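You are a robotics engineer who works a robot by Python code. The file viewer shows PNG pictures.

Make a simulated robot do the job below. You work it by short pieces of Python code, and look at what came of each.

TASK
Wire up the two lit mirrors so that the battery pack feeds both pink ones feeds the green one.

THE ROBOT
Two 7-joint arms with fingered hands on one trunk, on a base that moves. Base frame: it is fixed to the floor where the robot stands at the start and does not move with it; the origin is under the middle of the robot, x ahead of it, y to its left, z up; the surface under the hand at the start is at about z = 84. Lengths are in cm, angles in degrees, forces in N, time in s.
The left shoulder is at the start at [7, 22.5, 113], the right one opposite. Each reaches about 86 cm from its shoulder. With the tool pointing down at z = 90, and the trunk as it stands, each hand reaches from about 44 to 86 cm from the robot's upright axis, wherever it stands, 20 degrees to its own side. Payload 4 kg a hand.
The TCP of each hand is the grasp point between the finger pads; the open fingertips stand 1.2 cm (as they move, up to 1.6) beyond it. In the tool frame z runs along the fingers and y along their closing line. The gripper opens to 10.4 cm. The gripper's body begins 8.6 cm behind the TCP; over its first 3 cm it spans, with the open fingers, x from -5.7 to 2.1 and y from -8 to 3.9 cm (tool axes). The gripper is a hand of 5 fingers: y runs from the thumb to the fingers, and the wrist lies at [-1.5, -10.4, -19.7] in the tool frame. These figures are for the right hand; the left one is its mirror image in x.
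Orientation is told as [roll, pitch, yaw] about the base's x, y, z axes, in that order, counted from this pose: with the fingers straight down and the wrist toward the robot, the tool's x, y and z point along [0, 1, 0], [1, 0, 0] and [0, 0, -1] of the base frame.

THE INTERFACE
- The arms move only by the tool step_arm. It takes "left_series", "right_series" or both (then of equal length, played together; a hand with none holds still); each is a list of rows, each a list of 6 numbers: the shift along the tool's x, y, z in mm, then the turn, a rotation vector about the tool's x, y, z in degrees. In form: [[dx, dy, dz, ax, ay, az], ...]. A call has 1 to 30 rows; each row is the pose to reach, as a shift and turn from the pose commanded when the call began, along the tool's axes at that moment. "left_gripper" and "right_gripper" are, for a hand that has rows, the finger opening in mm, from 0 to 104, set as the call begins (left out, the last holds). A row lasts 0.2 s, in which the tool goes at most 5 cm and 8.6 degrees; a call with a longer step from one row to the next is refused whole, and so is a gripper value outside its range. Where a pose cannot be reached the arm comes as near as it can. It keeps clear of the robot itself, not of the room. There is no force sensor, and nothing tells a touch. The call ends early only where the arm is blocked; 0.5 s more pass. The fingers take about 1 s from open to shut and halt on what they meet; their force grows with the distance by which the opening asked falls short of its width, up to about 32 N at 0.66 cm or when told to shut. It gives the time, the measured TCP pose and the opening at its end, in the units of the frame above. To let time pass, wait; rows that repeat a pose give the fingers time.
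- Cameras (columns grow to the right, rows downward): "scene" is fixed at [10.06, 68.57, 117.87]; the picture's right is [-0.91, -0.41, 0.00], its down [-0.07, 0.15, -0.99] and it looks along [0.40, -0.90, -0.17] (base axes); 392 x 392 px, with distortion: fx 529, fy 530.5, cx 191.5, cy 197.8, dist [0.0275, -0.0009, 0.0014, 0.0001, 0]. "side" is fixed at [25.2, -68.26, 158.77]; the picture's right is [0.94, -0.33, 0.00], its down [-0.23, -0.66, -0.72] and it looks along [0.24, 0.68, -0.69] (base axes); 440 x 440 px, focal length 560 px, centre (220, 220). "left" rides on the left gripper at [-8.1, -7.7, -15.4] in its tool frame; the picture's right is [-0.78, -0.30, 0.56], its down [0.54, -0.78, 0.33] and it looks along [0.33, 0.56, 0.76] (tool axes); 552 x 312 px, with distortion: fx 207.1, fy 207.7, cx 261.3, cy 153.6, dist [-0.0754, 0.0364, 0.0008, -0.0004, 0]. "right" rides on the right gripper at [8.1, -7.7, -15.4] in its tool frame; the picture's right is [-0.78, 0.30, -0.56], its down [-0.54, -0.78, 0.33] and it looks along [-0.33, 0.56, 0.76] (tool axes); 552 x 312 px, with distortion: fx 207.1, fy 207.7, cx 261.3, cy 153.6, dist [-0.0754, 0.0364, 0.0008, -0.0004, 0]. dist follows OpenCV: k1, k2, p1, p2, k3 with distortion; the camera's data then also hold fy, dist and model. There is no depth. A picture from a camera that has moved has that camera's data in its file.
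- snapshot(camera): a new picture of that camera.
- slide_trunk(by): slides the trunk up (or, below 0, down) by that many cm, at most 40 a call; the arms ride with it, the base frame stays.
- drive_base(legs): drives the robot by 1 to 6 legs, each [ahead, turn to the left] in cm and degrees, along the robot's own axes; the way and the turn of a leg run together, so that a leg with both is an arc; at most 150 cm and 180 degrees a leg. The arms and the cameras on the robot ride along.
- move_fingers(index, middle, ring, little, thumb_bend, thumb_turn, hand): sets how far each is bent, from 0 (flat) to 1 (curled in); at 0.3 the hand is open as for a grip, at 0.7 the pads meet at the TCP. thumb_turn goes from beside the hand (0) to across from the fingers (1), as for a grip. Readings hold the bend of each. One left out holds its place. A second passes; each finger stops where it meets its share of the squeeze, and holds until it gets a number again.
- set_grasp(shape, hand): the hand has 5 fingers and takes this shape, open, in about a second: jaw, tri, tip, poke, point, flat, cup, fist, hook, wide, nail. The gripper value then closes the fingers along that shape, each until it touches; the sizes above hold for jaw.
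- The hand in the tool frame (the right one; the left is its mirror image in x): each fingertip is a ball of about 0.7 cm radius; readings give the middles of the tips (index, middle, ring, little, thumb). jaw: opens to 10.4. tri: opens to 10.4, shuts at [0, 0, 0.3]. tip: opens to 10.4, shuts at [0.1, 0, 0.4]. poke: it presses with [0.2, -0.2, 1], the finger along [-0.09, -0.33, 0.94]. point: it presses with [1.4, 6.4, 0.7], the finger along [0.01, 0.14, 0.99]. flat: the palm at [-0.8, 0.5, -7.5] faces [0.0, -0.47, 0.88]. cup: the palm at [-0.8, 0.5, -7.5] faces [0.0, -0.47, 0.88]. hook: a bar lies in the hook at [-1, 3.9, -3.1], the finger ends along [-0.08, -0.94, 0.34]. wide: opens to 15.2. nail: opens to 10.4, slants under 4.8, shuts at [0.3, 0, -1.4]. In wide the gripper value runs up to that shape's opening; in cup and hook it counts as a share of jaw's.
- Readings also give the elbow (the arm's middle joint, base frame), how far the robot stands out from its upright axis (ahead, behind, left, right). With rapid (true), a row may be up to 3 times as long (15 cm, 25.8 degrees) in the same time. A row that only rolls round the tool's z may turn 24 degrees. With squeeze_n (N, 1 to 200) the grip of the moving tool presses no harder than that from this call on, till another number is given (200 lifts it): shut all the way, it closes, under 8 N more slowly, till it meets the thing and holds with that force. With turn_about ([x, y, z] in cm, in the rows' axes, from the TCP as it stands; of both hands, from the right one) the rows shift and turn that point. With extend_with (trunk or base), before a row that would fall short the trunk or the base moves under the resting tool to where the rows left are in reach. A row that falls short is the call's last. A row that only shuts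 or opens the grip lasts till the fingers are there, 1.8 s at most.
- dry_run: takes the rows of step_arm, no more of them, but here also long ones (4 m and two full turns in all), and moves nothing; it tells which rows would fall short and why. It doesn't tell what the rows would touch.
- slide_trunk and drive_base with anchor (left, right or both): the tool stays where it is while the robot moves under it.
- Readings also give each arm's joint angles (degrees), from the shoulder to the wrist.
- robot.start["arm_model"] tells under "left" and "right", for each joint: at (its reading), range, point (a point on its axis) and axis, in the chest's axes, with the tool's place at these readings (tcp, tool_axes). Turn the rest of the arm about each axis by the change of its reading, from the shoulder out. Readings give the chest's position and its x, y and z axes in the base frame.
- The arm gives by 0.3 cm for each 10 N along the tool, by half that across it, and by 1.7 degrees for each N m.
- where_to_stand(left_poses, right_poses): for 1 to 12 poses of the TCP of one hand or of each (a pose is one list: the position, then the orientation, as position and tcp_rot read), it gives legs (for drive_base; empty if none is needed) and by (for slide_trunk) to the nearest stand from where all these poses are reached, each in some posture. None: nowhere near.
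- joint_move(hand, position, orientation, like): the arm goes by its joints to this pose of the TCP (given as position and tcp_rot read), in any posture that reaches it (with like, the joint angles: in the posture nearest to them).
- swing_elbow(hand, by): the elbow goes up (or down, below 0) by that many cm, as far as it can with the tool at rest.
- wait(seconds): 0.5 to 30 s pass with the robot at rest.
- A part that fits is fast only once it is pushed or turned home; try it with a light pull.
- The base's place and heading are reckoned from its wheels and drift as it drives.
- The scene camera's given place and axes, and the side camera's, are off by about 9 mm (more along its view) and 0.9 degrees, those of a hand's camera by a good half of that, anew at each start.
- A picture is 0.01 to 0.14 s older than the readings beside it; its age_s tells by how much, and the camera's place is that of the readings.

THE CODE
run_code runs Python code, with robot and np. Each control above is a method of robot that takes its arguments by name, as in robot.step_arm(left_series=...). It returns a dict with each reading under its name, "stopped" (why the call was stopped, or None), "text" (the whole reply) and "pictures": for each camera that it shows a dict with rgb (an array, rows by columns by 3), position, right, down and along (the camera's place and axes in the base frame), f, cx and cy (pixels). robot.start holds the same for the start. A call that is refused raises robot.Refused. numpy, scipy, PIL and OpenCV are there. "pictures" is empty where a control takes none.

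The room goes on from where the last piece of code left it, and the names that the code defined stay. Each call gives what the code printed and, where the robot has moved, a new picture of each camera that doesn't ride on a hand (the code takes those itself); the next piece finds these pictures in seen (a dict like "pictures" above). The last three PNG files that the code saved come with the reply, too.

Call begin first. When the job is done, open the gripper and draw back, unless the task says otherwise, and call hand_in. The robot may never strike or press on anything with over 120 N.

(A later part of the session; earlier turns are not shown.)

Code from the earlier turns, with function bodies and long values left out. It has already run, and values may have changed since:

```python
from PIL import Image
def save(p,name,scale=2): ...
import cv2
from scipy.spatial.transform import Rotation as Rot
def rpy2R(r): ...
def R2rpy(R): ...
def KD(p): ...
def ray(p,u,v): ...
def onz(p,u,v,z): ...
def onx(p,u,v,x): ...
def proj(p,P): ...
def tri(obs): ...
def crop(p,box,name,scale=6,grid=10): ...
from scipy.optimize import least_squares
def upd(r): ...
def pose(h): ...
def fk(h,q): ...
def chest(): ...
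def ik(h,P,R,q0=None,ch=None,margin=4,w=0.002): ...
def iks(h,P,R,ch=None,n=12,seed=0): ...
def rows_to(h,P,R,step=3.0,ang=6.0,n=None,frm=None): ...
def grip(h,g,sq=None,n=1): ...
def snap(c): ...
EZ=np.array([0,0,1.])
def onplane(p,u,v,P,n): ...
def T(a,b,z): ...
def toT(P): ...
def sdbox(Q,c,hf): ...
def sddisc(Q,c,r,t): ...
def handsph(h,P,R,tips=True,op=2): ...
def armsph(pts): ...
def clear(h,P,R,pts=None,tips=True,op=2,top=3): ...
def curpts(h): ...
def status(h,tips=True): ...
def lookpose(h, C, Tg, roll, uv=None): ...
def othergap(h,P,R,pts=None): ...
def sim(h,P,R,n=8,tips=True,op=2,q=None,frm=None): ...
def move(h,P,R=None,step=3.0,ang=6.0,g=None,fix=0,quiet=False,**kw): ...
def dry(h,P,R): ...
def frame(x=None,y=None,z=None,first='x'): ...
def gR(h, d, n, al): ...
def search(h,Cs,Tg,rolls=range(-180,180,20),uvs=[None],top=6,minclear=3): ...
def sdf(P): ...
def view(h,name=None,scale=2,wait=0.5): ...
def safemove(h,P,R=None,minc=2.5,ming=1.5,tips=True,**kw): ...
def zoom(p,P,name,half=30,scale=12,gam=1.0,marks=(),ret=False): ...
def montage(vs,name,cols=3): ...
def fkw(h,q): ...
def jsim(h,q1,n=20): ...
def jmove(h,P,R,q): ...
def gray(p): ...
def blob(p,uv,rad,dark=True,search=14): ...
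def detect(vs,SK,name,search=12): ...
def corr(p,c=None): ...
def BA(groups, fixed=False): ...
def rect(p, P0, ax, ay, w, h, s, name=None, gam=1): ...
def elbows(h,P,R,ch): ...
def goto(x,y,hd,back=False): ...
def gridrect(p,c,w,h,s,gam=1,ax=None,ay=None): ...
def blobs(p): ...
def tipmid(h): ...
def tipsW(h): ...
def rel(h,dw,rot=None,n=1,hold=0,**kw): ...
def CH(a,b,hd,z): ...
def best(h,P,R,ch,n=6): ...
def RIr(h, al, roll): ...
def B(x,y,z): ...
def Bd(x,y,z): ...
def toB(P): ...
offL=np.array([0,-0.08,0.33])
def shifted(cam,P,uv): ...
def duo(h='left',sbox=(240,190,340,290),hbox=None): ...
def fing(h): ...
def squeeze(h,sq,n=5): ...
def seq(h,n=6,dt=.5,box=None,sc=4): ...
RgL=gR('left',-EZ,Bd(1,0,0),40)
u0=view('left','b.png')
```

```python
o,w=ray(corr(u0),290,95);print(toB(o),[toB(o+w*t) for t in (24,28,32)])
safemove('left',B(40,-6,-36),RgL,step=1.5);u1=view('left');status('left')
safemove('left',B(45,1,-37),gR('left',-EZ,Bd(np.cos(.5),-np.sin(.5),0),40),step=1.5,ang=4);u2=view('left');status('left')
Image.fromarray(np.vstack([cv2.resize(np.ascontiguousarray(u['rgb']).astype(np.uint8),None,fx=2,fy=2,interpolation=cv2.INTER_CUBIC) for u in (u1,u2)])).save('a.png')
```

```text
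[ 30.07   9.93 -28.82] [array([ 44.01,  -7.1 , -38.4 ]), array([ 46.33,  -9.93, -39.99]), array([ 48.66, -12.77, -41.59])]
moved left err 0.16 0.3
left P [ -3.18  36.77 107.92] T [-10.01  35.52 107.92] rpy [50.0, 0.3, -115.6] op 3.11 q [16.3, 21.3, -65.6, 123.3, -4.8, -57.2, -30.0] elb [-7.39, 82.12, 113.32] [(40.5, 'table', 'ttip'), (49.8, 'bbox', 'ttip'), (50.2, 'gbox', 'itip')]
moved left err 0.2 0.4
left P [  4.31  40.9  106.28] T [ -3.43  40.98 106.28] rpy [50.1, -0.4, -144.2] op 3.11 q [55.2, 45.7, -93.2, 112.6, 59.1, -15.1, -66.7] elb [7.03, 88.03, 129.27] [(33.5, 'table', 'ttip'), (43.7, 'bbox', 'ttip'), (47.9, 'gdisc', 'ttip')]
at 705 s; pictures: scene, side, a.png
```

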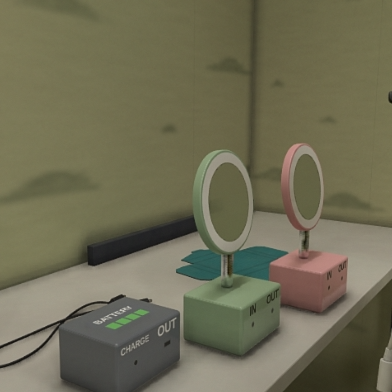

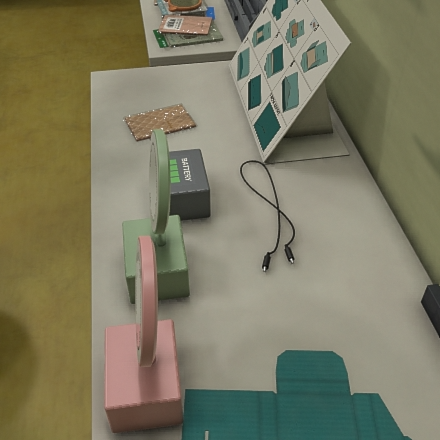

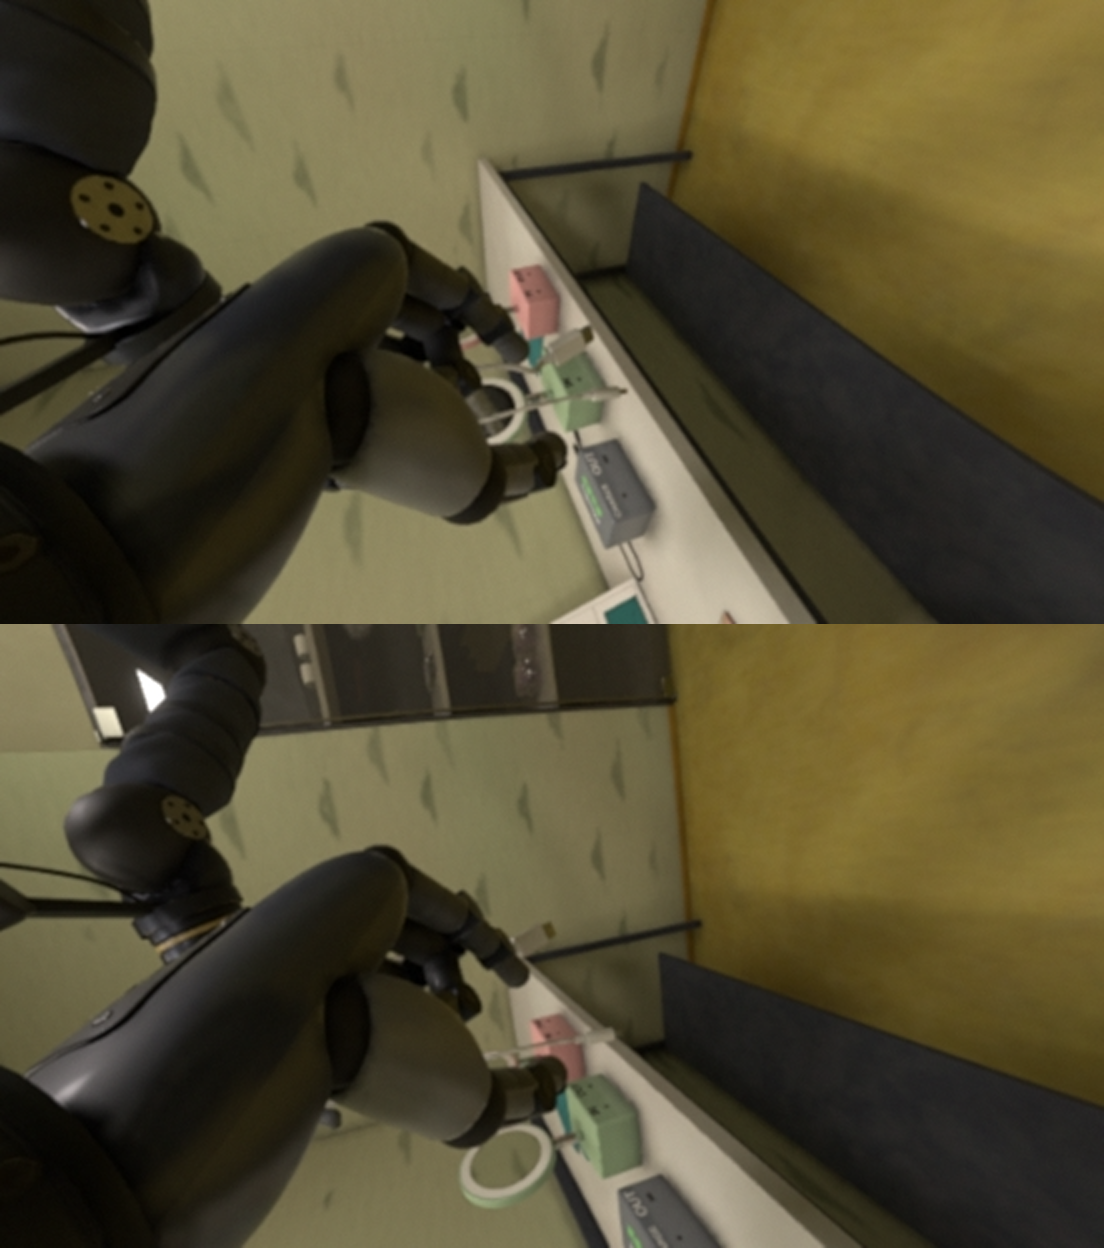

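```python
def tile(p,uv,half=22,sc=12,gam=.7,lines=(),marks=(),grid=5,stretch=False):
    u0_,v0_=int(round(uv[0]-half)),int(round(uv[1]-half))
    img=np.ascontiguousarray(p['rgb']).astype(np.float32)
    M=np.array([[1/sc,0,u0_-.5+.5/sc],[0,1/sc,v0_-.5+.5/sc]])
    im=cv2.warpAffine(img,M,(2*half*sc,2*half*sc),flags=cv2.INTER_CUBIC|cv2.WARP_INVERSE_MAP)
    if stretch:
        lo,hi=np.percentile(im,[.5,99.5]);im=(im-lo)/(hi-lo)*255
    im=(255*np.clip(im/255.,0,1)**gam).astype(np.uint8)
    f=lambda q:(int(round(((q[0]-u0_+.5)*sc-.5)*16)),int(round(((q[1]-v0_+.5)*sc-.5)*16)))
    pc=corr(p)
    for L in lines:
        col=(255,0,0)
        if isinstance(L,tuple): L,col=L
        q=proj(pc,np.array(L))
        for a,b in zip(q[:-1],q[1:]): cv2.line(im,f(a),f(b),col,1,cv2.LINE_AA,4)
    for m in marks:
        q=proj(pc,m)[0] if len(m)==3 else m
        cv2.circle(im,f(q),32,(0,255,255),-1,cv2.LINE_AA,4)
    if grid:
        for u in range((u0_//grid+1)*grid,u0_+2*half,grid):
            x=f((u,0))[0]//16;cv2.line(im,(x,0),(x,7),(255,255,0));cv2.putText(im,str(u),(x-10,18),0,.35,(255,255,0))
        for v in range((v0_//grid+1)*grid,v0_+2*half,grid):
            y=f((0,v))[1]//16;cv2.line(im,(0,y),(7,y),(255,255,0));cv2.putText(im,str(v),(9,y+4),0,.35,(255,255,0))
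    return {'rgb':im}
montage([tile(u0,(290,95),stretch=True,gam=1),tile(u1,(283,174),stretch=True,gam=1),tile(u2,(266,158),stretch=True,gam=1)],'a.png',3)
```

```text
at 705 s; pictures: a.png
```

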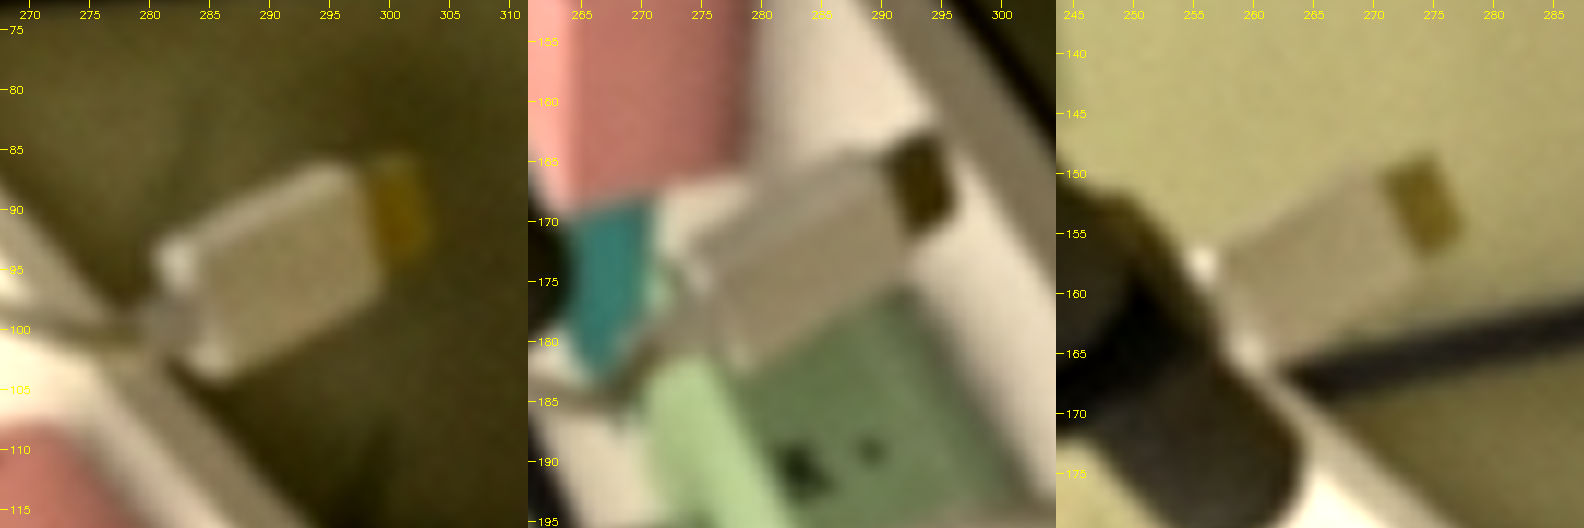

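```python
UL,UW,UT,ML=2.5,1.55,.75,1.0
def boxlines(C,R,x0,x1,w,t):
    c=lambda x,y,z:C+R@np.array([x,y*w/2,z*t/2])
    L=[[c(x,1,1),c(x,1,-1),c(x,-1,-1),c(x,-1,1),c(x,1,1)] for x in (x0,x1)]
    return L+[[c(x0,y,z),c(x1,y,z)] for y in(1,-1) for z in (1,-1)]
def usblines(C,R): return boxlines(C,R,-UL/2,UL/2,UW,UT)+[(l,(0,128,255)) for l in boxlines(C,R,UL/2,UL/2+ML,1.2,.45)]
def fitpose(obs,C0,R0_,wr=0.01):
    def f(x):
        R=Rot.from_rotvec(x[3:]).as_matrix()@R0_
        return np.r_[np.concatenate([proj(corr(p),C0+x[:3]+R@np.array(m))[0]-uv for p,m,uv in obs]),wr*x[3:]]
    s=least_squares(f,np.zeros(6));print('res',np.abs(s.fun).max().round(2),np.sqrt((s.fun**2).mean()).round(2))
    return C0+s.x[:3],Rot.from_rotvec(s.x[3:]).as_matrix()@R0_
C0,e=tri([(corr(u0),290.3,95.2),(corr(u1),283.3,173.3),(corr(u2),265,158)]);print(toB(C0),e)
n0_=Bd(.6,-.8,0);Ru=frame(x=-EZ,z=n0_)
print(Ru[:,1]@Bd(0,1,0))
s_=np.sign(Ru[:,1]@Bd(0,1,0));a,b,c_=UL/2,UW/2*s_,-UT/2
obs=[(u0,(0,0,0),(290.3,95.2)),(u1,(0,0,0),(283.3,173.3)),(u2,(0,0,0),(265,158)),(u0,(a+ML,0,0),(302.7,89.7)),(u1,(a+ML,0,0),(295.3,166.5)),(u2,(a+ML,0,0),(276.3,152))]
for p,pts in [(u0,[(283.6,95.6),(286,104),(299.8,96.5),(297.3,88.5)]),(u1,[(275.7,175.7),(278.3,182.7),(292.8,174.7),(290.3,167.5)])]:
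    obs+=[(p,m,uv) for m,uv in zip([(-a,-b,c_),(-a,b,c_),(a,b,c_),(a,-b,c_)],pts)]
obs+=[(u0,(-a,-b,-c_),(280.7,93.2)),(u1,(-a,-b,-c_),(273.8,171.8))]
Cu,Ru=fitpose(obs,C0,Ru);print(toB(Cu),chest()[1].T@Ru)
montage([tile(p,proj(corr(p),Cu)[0],stretch=True,gam=1,lines=usblines(Cu,Ru)) for p in (u0,u1,u2)],'a.png',3)
```

```text
[ 48.38 -12.47 -41.27] [0.11, 0.1, 0.02]
0.59997946164848
res 1.42 0.62
[ 48.39 -12.44 -41.24] [[-0.17  0.93  0.33]
 [-0.23  0.28 -0.93]
 [-0.96 -0.24  0.17]]
at 705 s; pictures: a.png
```

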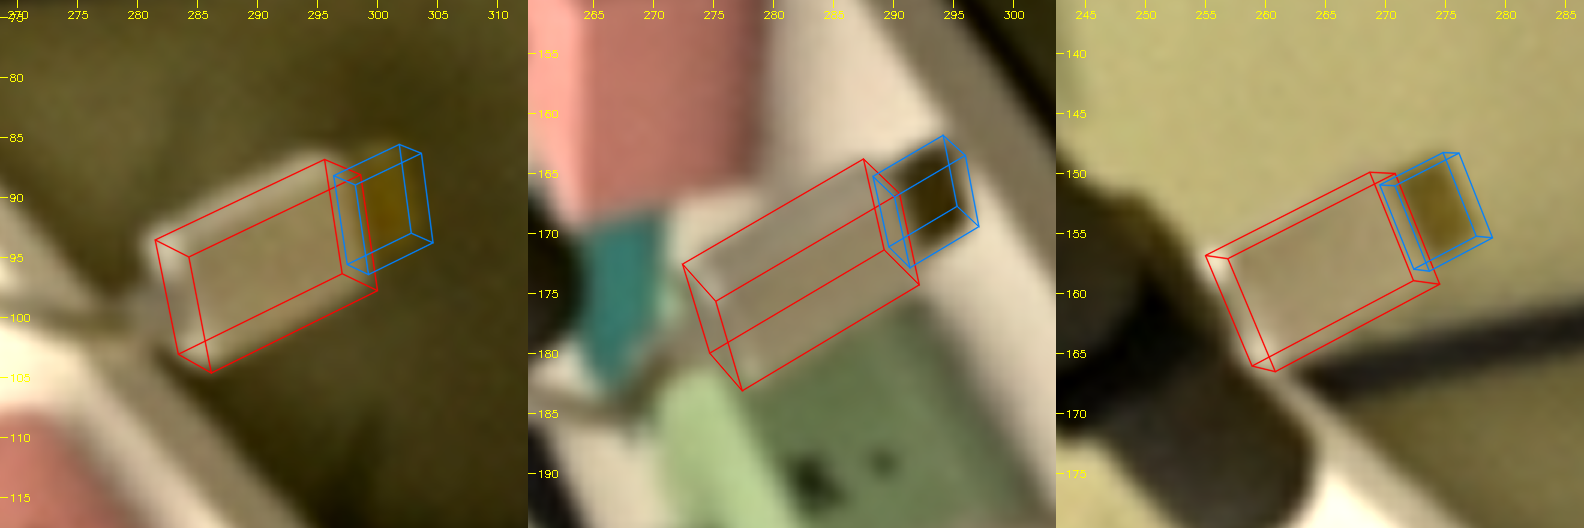

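```python
dU,nU=Ru[:,0],Ru[:,2]
RgU=gR('left',dU,nU,48)
for back in [9,4,0]:
    print(back,sim('left',Cu-back*nU-RgU@offL,RgU,op=3))
print(dry('left',Cu-8*nU-RgU@offL,RgU))
print('barrel',toB(tri([(corr(u0),310,138),(corr(u1),305,197),(corr(u2),300,206)])[0]))
```

```text
9 {'err': np.float64(0.0), 'worst': (25.3, 'table', 'cam', np.float64(1.0)), 'og': 13.5, 'q': array([  47.,   19.,  -72.,   60.,  127.,  -75., -159.]), 'elb': array([  5.,  75., 122.])}
4 {'err': np.float64(0.0), 'worst': (25.6, 'table', 'cam', np.float64(1.0)), 'og': 10.2, 'q': array([  49.,   12.,  -72.,   53.,  127.,  -75., -158.]), 'elb': array([  4.,  70., 123.])}
0 {'err': np.float64(0.0), 'worst': (25.8, 'table', 'cam', np.float64(1.0)), 'og': 6.7, 'q': array([  52.,    4.,  -72.,   45.,  127.,  -76., -159.]), 'elb': array([  3.,  66., 123.])}
every row is in reach
left fingertips at the last pose, as now bent (base frame): [[0.1, 35.5, 101.6], [4.3, 38.4, 104.6], [4.9, 37.9, 106.3], [5.3, 37.7, 107.6], [4.9, 34.9, 100.5]]
barrel [ 59.24 -12.35 -47.35]
at 705 s; pictures: scene, side
```

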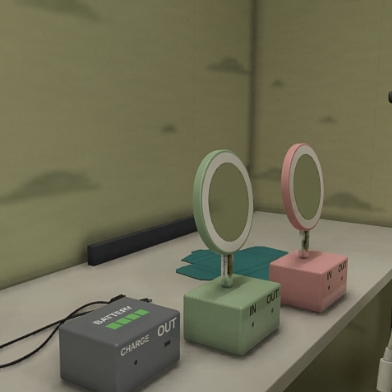

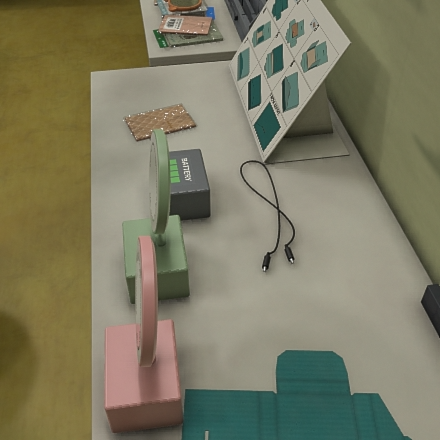

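```python
safemove('left',Cu-9*nU-RgU@offL+[0,0,2],RgU,step=1,ang=3);status('left');u3=view('left')
safemove('left',Cu-3*nU-RgU@offL+[0,0,1],RgU,step=.7,fix=1);status('left');u4=view('left')
montage([tile(p,proj(corr(p),Cu)[0],half=30,sc=9,stretch=True,gam=.7,lines=usblines(Cu,Ru)) for p in (u3,u4)]+[tile(p,proj(corr(p),Cu)[0],half=30,sc=9,stretch=True,gam=.7) for p in (u3,u4)],'a.png',2)
```

```text
moved left err 0.24 0.2
left P [  2.67  36.49 103.12] T [ -4.21  36.34 103.12] rpy [52.2, -13.5, 171.3] op 3.11 q [51.3, 22.3, -78.2, 65.2, 133.2, -72.2, -157.8] elb [6.23, 75.67, 124.12] [(26.8, 'table', 'cam'), (38.4, 'bbox', 'wrist'), (43.7, 'gbox', 'ttip')]
moved left err 0.21 0.5
left P [  2.03  30.37 102.8 ] T [ -3.7   30.21 102.8 ] rpy [51.6, -13.8, 171.4] op 3.11 q [52.9, 11.0, -76.9, 52.6, 131.4, -73.8, -157.6] elb [4.97, 69.34, 123.91] [(26.3, 'table', 'cam'), (34.8, 'bbox', 'wrist'), (38.5, 'gdisc', 'wrist')]
at 713 s; pictures: scene, side, a.png
```

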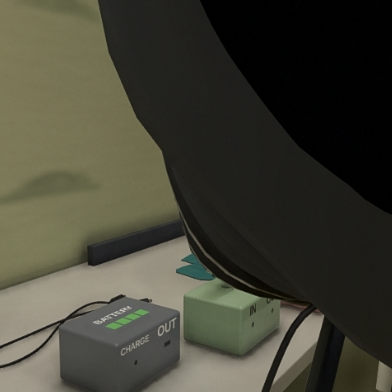

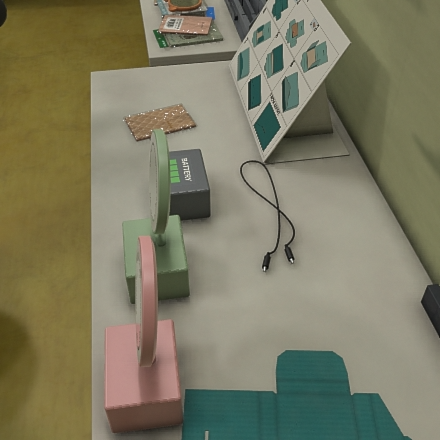

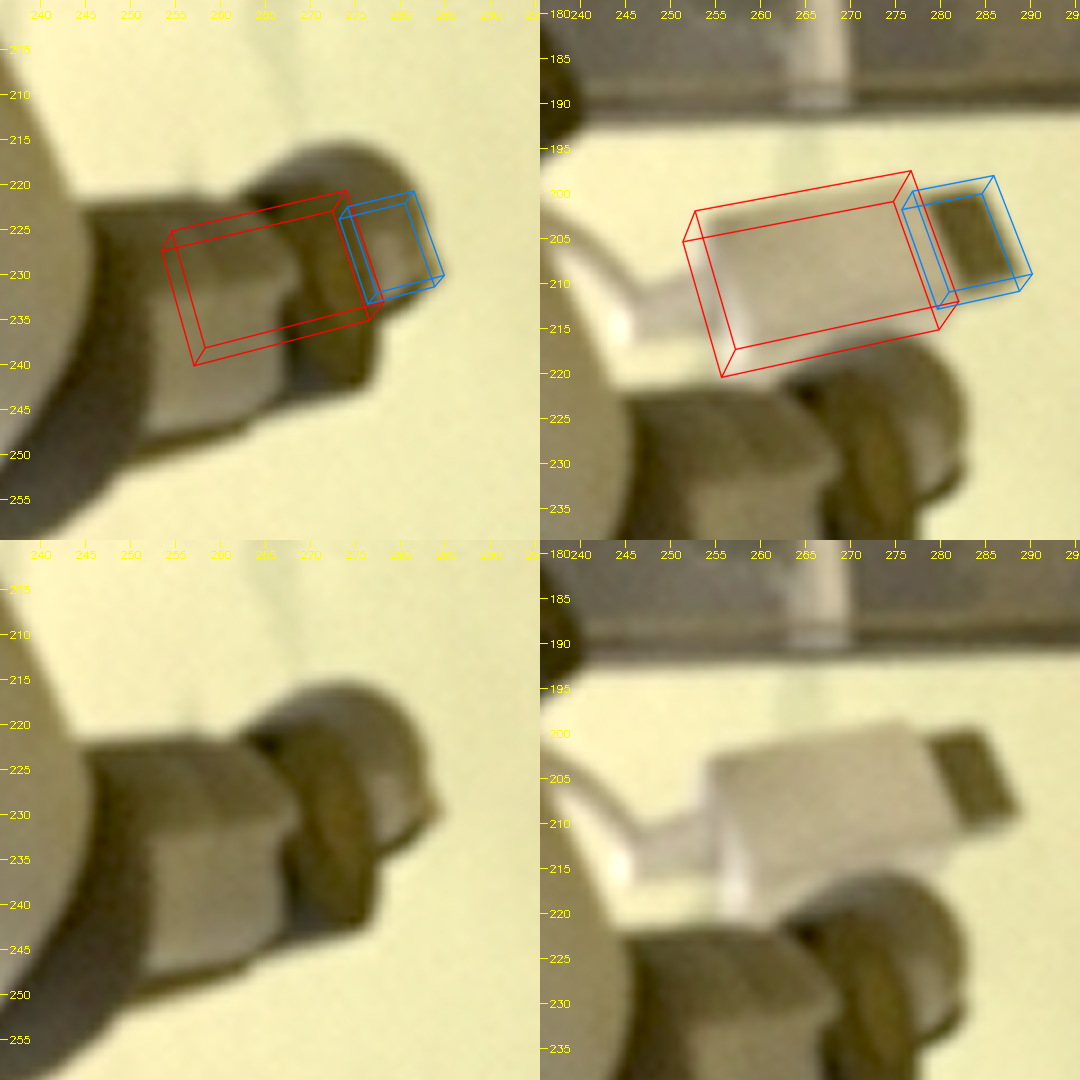

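```python
q=lambda m:proj(corr(u4),Cu+Ru@np.array(m))[0]
print([q(m).round(1) for m in [(-a,-b,c_),(-a,b,c_),(a,b,c_),(a,-b,c_),(-a,b,-c_)]])
obs2=obs+[(u4,(0,0,0),(267.6,210.2))]*2+[(u4,m,uv) for m,uv in [((-a,-b,c_),(253.7,202.8)),((a,-b,c_),(277,198.6)),((a,b,c_),(281.5,212)),((-a,b,c_),(258,217.3)),((-a,b,-c_),(256.5,221.5)),((a,b,-c_),(280,215.7))]]
Cu,Ru=fitpose(obs2,Cu,Ru);print(toB(Cu),chest()[1].T@Ru)
dU,nU=Ru[:,0],Ru[:,2];RgU=gR('left',dU,nU,48)
G=Cu-0.15*dU
safemove('left',G-RgU@offL,RgU,step=.5,fix=1);status('left');u5=view('left')
montage([tile(u5,proj(corr(u5),Cu)[0],half=36,sc=9,stretch=True,gam=.7,lines=usblines(Cu,Ru),marks=tipsW('left')),tile(u5,proj(corr(u5),Cu)[0],half=36,sc=9,stretch=True,gam=.7)],'a.png',2)
view('right','b.png')
```

```text
[array([252.7, 201.9]), array([257.2, 217.3]), array([282., 212.]), array([276.7, 197.5]), array([255.7, 220.4])]
res 1.38 0.6
[ 48.49 -12.4  -41.12] [[-0.17  0.91  0.37]
 [-0.24  0.32 -0.91]
 [-0.96 -0.24  0.17]]
moved left err 0.13 0.3
left P [  1.75  27.58 102.39] T [ -3.45  27.42 102.39] rpy [51.7, -14.0, 173.9] op 3.11 q [53.1, 6.6, -77.3, 47.8, 132.0, -71.3, -157.7] elb [4.08, 66.86, 123.65] [(26.3, 'table', 'cam'), (33.8, 'bbox', 'wrist'), (37.0, 'gdisc', 'wrist')]
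at 716 s; pictures: scene, side, a.png, b.png
```

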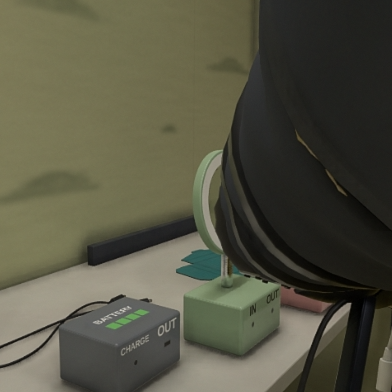

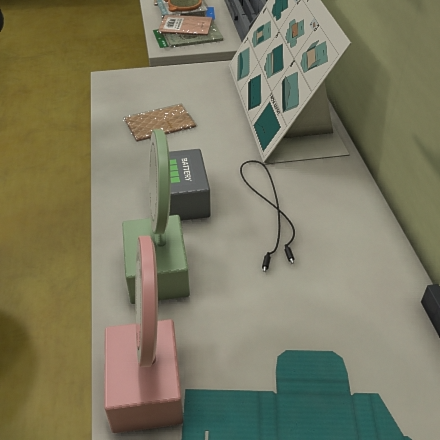

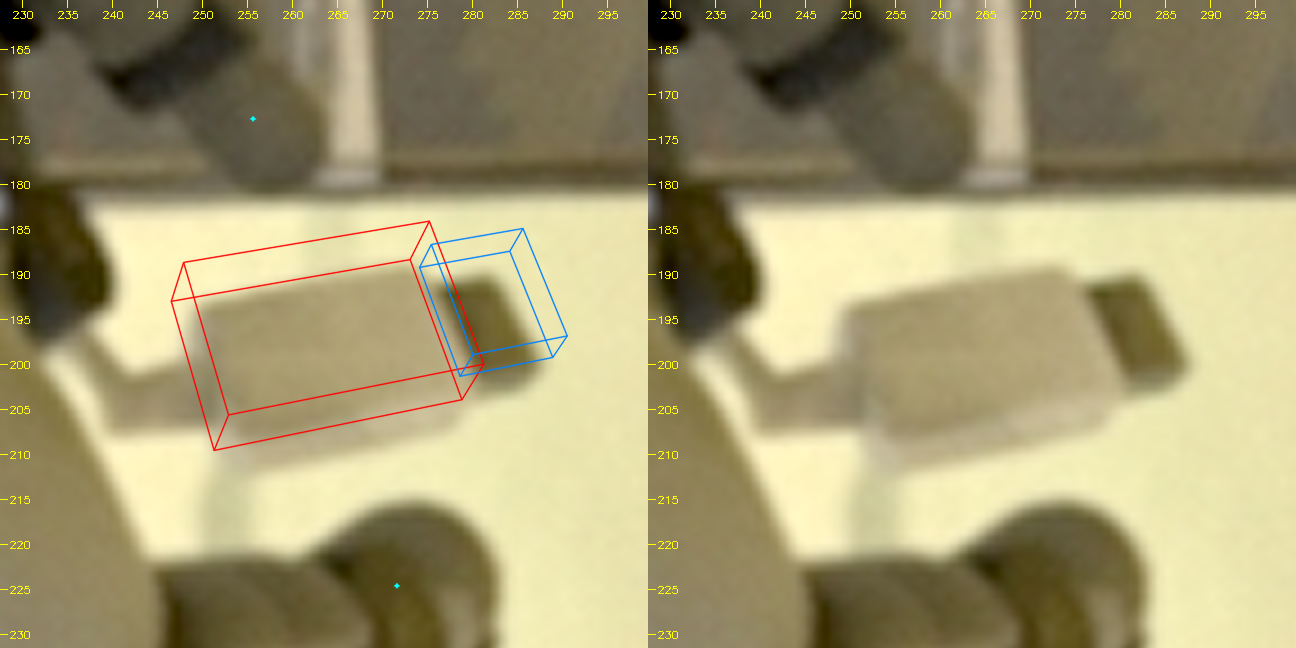

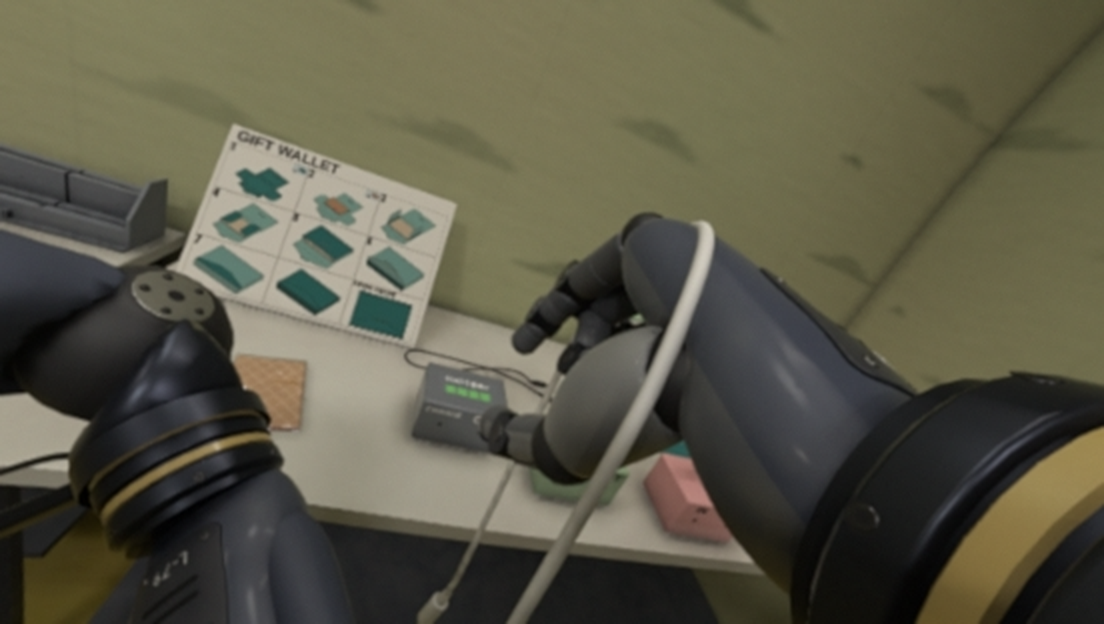

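```python
RgU=gR('left',dU,nU,41)
print(sim('left',G-RgU@offL,RgU,op=3))
move('left',G-RgU@offL,RgU,step=.3,ang=.7);upd(robot.wait(seconds=20));status('left');u5=view('left');u6=view('left')
montage([tile(u5,proj(corr(u5),Cu)[0],half=36,sc=7,stretch=True,gam=.7,lines=usblines(Cu,Ru),marks=tipsW('left')),tile(u5,proj(corr(u5),Cu)[0],half=36,sc=7,stretch=True,gam=.7),tile(u6,proj(corr(u5),Cu)[0],half=36,sc=7,stretch=True,gam=.7)],'a.png',3)
view('right','b.png')
```

```text
{'err': np.float64(0.0), 'worst': (25.4, 'table', 'cam', np.float64(1.0)), 'og': 7.1, 'q': array([  50.,    8.,  -74.,   49.,  134.,  -70., -165.]), 'elb': array([  4.,  68., 122.])}
moved left err 0.06 0.3
left P [  1.76  27.55 102.43] T [ -3.43  27.39 102.43] rpy [58.5, -14.3, 174.2] op 3.11 q [49.5, 7.8, -73.5, 48.4, 133.5, -70.6, -164.3] elb [3.27, 68.53, 122.29] [(25.5, 'table', 'cam'), (33.9, 'bbox', 'wrist'), (38.1, 'gbox', 'ttip')]
at 740 s; pictures: scene, side, a.png, b.png
```

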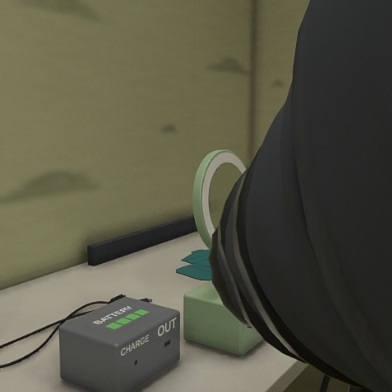

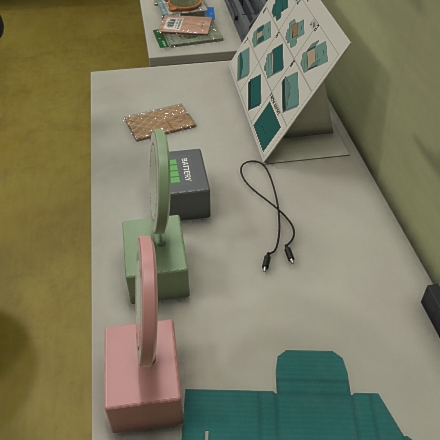

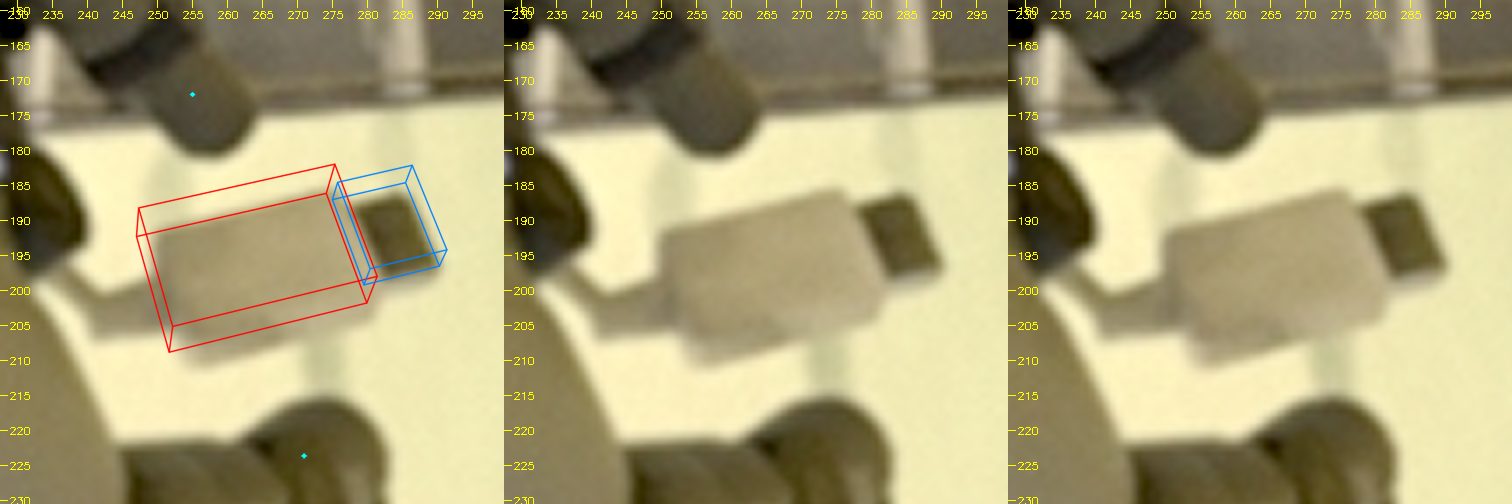

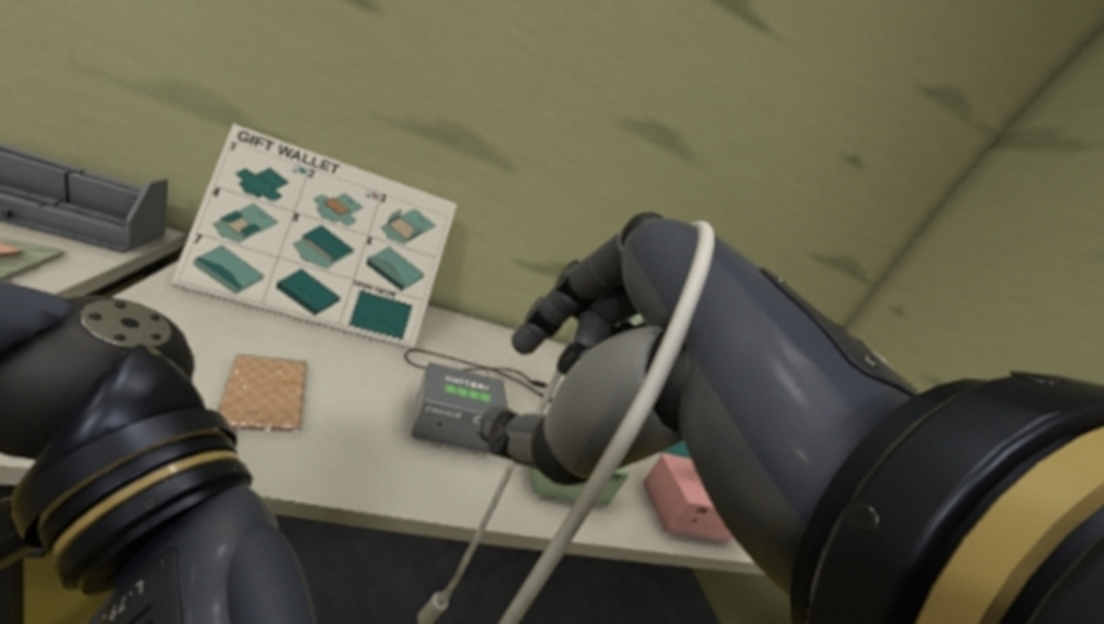

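```python
us=[]
for dd in [-2.5*nU+[0,0,5],-2.5*nU+[0,0,1]+2.5*RgU[:,1],-1*nU+[0,0,.3]]:
    if len(us)==0: move('left',G-2.5*nU-RgU@offL,RgU,step=.7,quiet=True)
    if len(us)==2: move('left',G-3*nU-RgU@offL,RgU,step=.7,quiet=True)
    move('left',G+dd-RgU@offL,RgU,step=.7,quiet=True);us.append(view('left',wait=2))
montage([tile(p,proj(corr(p),Cu)[0],half=26,sc=10,stretch=True,gam=.7,lines=usblines(Cu,Ru)) for p in us]+[tile(p,proj(corr(p),Cu)[0],half=26,sc=10,stretch=True,gam=.7) for p in us],'a.png',3)
```

```text
at 753 s; pictures: scene, side, a.png
```

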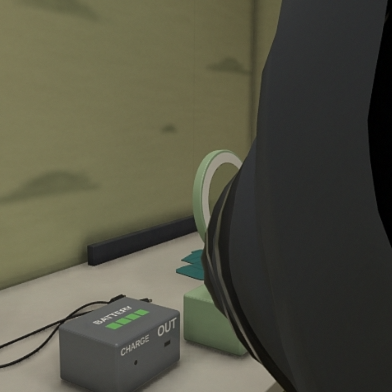

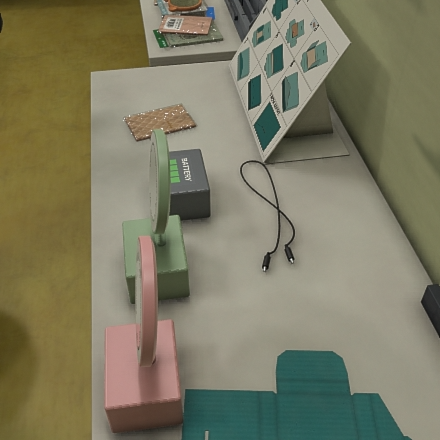

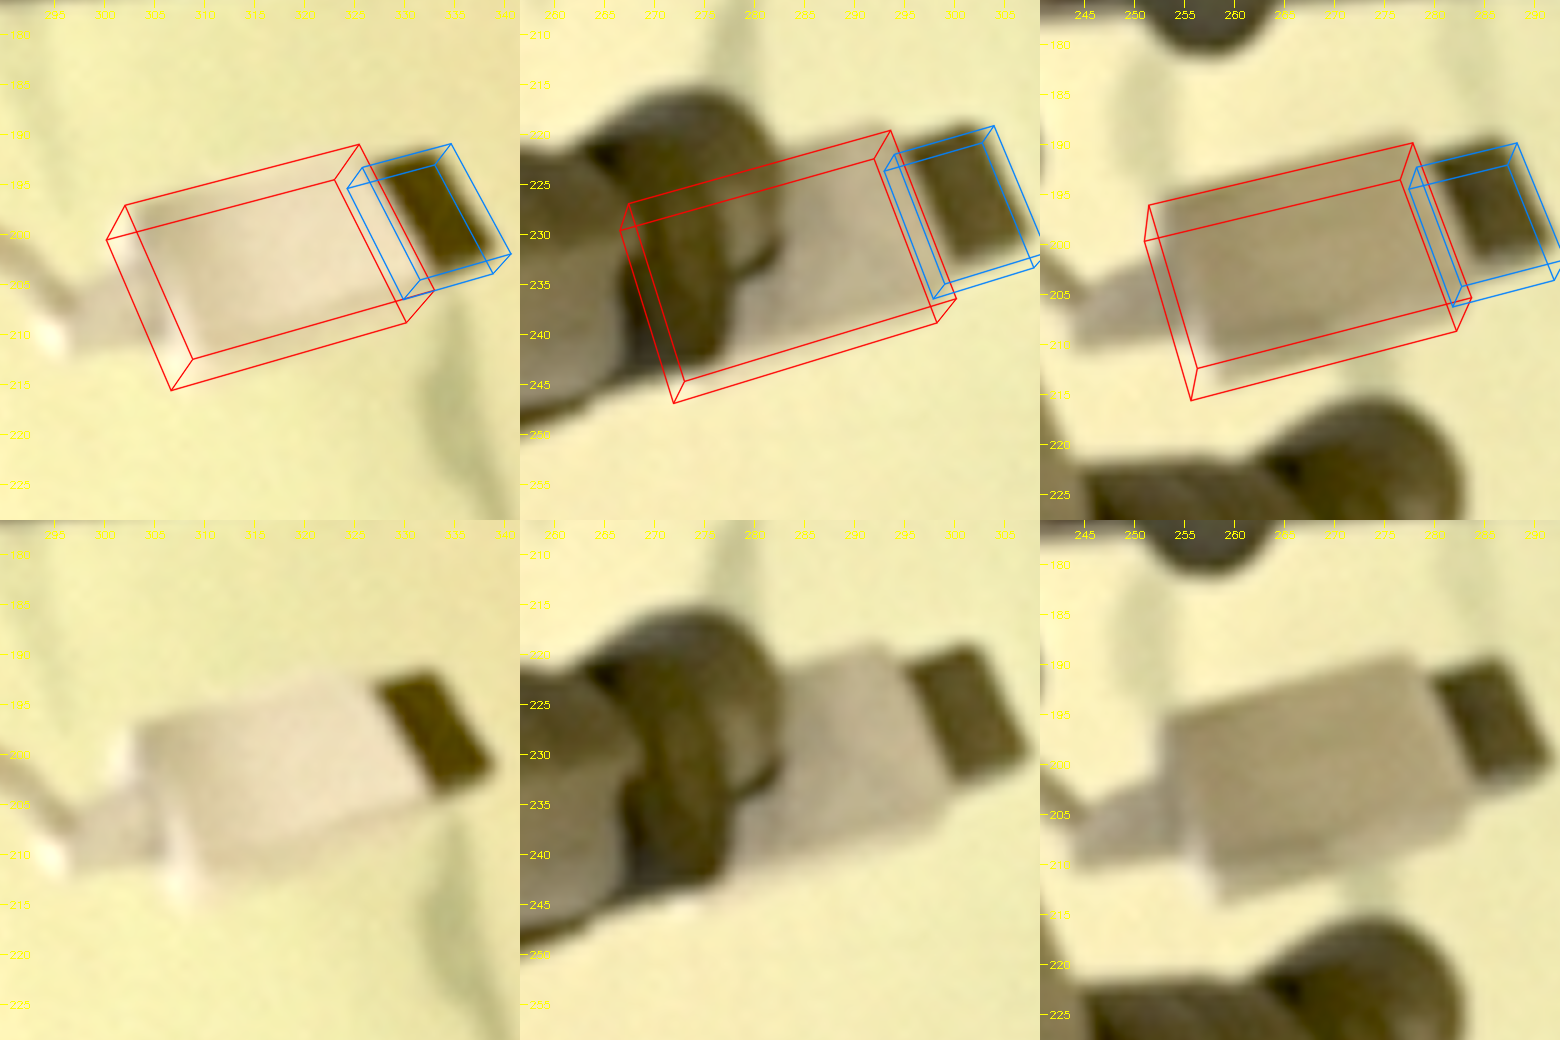

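```python
r=upd(robot.move_fingers(middle=1,ring=1,little=1,hand='left'));fing('left')
RgU=gR('left',dU,nU,40)
G=Cu+0.0*dU
move('left',G-RgU@offL,RgU,step=.3,ang=.7,fix=1);upd(robot.wait(seconds=4));u5=view('left');u6=view('left')
montage([tile(u5,proj(corr(u5),Cu)[0],half=36,sc=7,stretch=True,gam=.7,lines=usblines(Cu,Ru),marks=tipsW('left')),tile(u5,proj(corr(u5),Cu)[0],half=36,sc=7,stretch=True,gam=.7),tile(u6,proj(corr(u5),Cu)[0],half=36,sc=7,stretch=True,gam=.7)],'a.png',3)
view('right','b.png');status('left')
```

```text
op 3.39 [0.06, 2.43, 0.46] [0.84, -0.59, -5.65] [0.03, -2.53, 0.24] [0.56, 1.0, 1.0, 1.0, 0.58, 1.0]
moved left err 0.14 0.3
left P [  1.58  27.45 102.34] T [ -3.59  27.26 102.34] rpy [60.2, -14.3, 173.9] op 3.39 q [47.4, 7.4, -69.6, 48.3, 130.8, -71.8, -165.2] elb [2.81, 68.29, 121.63] [(25.3, 'table', 'cam'), (33.9, 'bbox', 'wrist'), (38.0, 'gbox', 'ttip')]
at 761 s; pictures: scene, side, a.png, b.png
```

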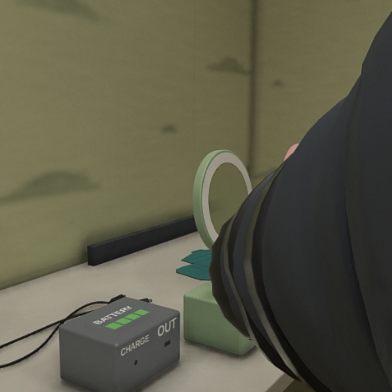

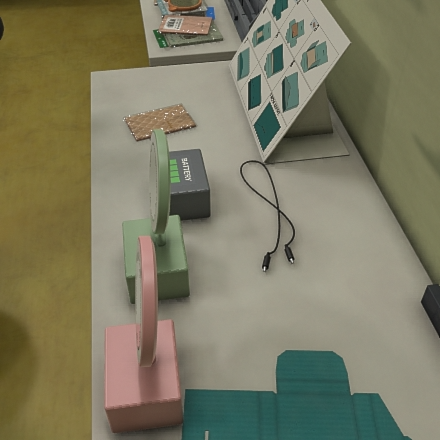

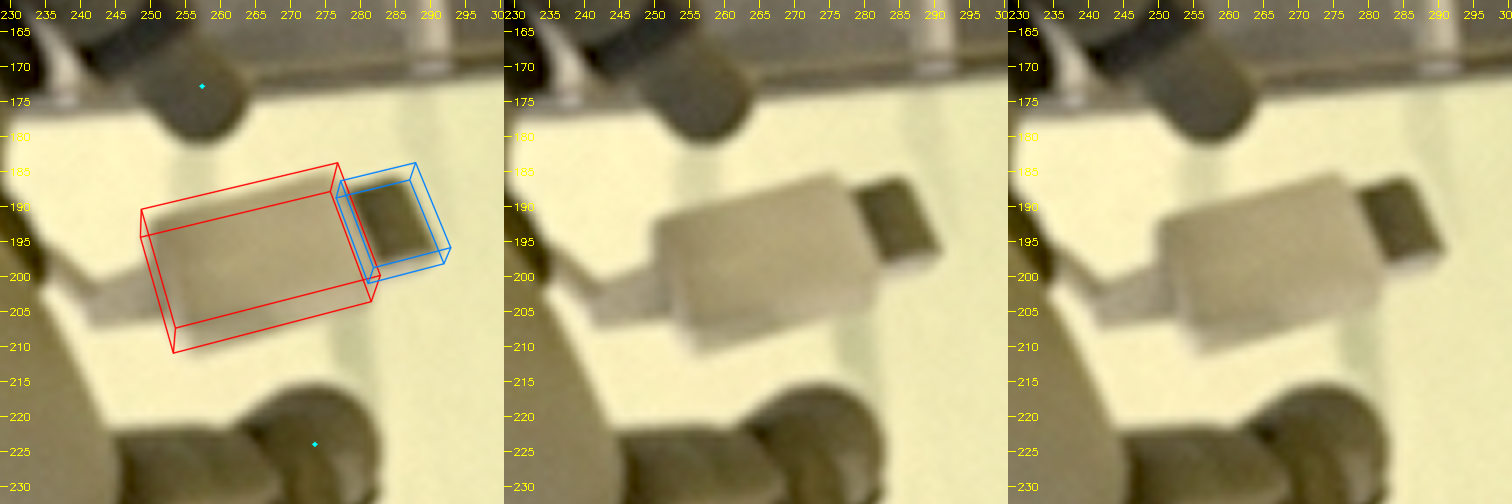

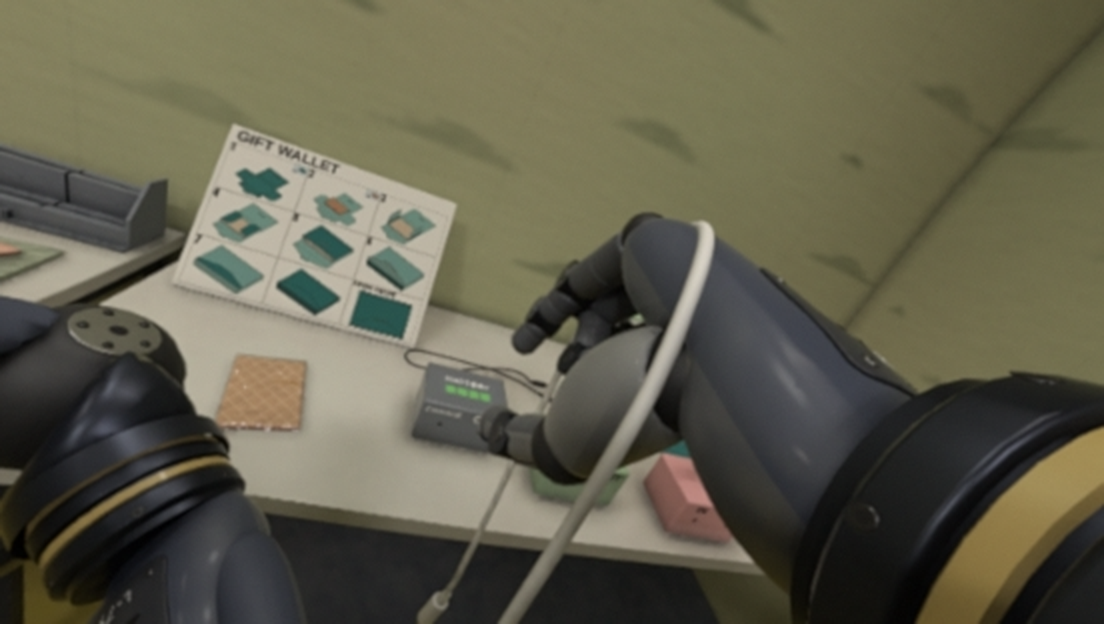

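```python
grip('left',0,sq=7,n=5);upd(robot.wait(seconds=1.5));fing('left');u7=view('left')
squeeze('left',11);upd(robot.wait(seconds=3));fing('left');u8=view('left')
montage([tile(u7,proj(corr(u5),Cu)[0],half=36,sc=7,stretch=True,gam=.7,lines=usblines(Cu,Ru),marks=tipsW('left')),tile(u7,proj(corr(u5),Cu)[0],half=36,sc=7,stretch=True,gam=.7),tile(u8,proj(corr(u5),Cu)[0],half=36,sc=7,stretch=True,gam=.7)],'a.png',3)
```

```text
op 1.03 [-0.08, 1.09, 0.41] [0.74, -0.18, -5.85] [-0.04, -1.56, 0.31] [0.66, 1.0, 1.0, 1.0, 0.64, 1.0]
op 0.91 [-0.05, 0.99, 0.36] [0.74, -0.18, -5.85] [-0.04, -1.56, 0.31] [0.66, 1.0, 1.0, 1.0, 0.64, 1.0]
at 770 s; pictures: scene, side, a.png
```

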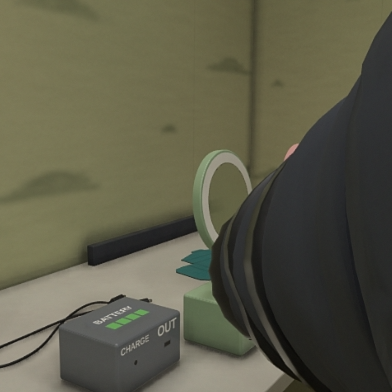

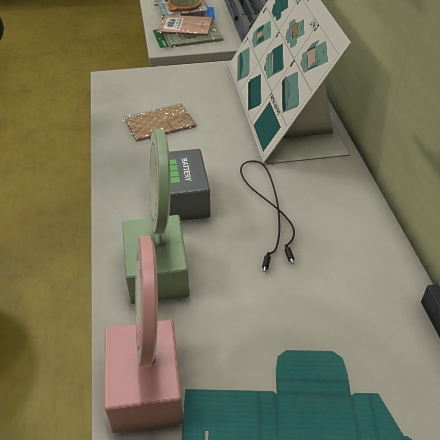

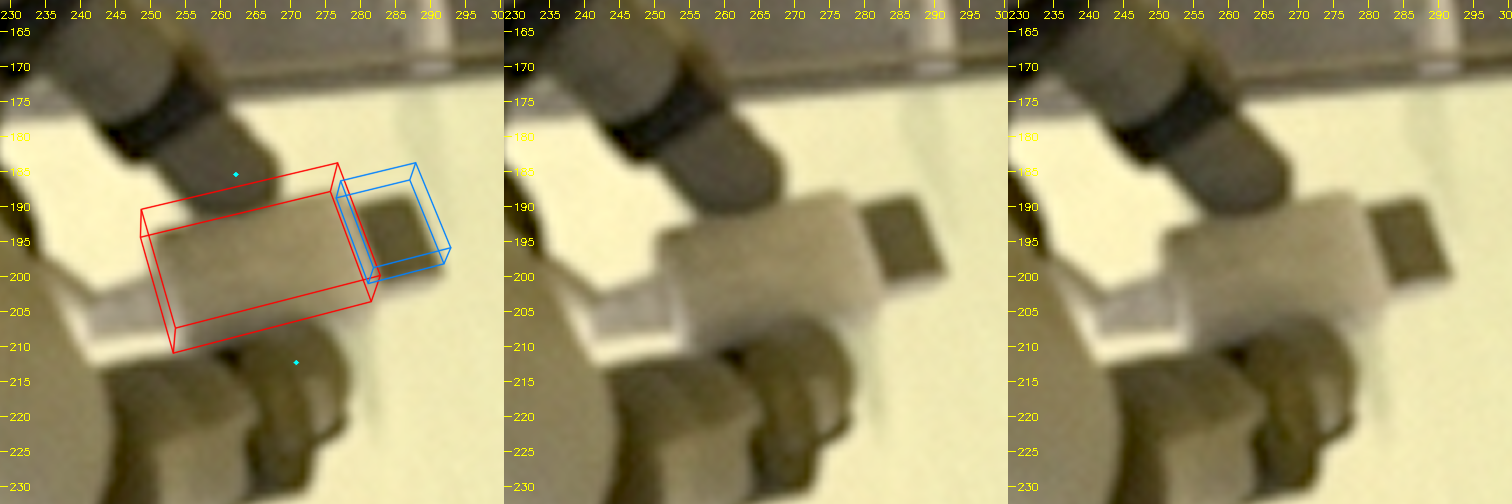

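```python
def chk(h,name=None):
    p=view(h,wait=0);fing(h);return tile(p,(265,198) if h=='left' else (255,192),half=36,sc=6,stretch=True,gam=.7)
ims=[]
safemove('left',B(50,0,-32),gR('left',-EZ,Bd(np.cos(.7),-np.sin(.7),0),40),step=1,ang=3);status('left');ims.append(chk('left'))
safemove('left',B(53,3,-18),gR('left',-EZ,Bd(np.cos(.2),-np.sin(.2),0),40),step=1,ang=3);status('left');ims.append(chk('left'))
montage(ims,'a.png',2);view('right','b.png');view('left','c.png')
```

```text
moved left err 0.14 0.2
left P [  8.53  37.91 111.5 ] T [  1.28  38.84 111.5 ] rpy [50.1, 0.1, -155.9] op 0.91 q [59.0, 41.8, -81.9, 102.3, 105.8, -32.4, -112.5] elb [8.39, 85.57, 130.54] [(34.4, 'table', 'ttip'), (41.4, 'bbox', 'ttip'), (43.2, 'gdisc', 'ttip')]
op 0.91 [-0.05, 0.99, 0.36] [0.74, -0.18, -5.85] [-0.04, -1.56, 0.31] [0.66, 1.0, 1.0, 1.0, 0.64, 1.0]
moved left err 0.25 0.2
left P [ 12.2   39.23 125.33] T [  4.63  40.82 125.33] rpy [49.8, 0.1, -127.1] op 0.91 q [73.3, 46.2, -78.4, 121.1, 56.8, -39.9, -36.0] elb [9.99, 86.8, 136.66] [(44.6, 'table', 'ttip'), (45.4, 'gdisc', 'itip'), (48.1, 'bbox', 'ttip')]
op 0.91 [-0.05, 0.99, 0.36] [0.74, -0.18, -5.85] [-0.04, -1.56, 0.31] [0.66, 1.0, 1.0, 1.0, 0.64, 1.0]
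at 778 s; pictures: scene, side, a.png, b.png, c.png
```

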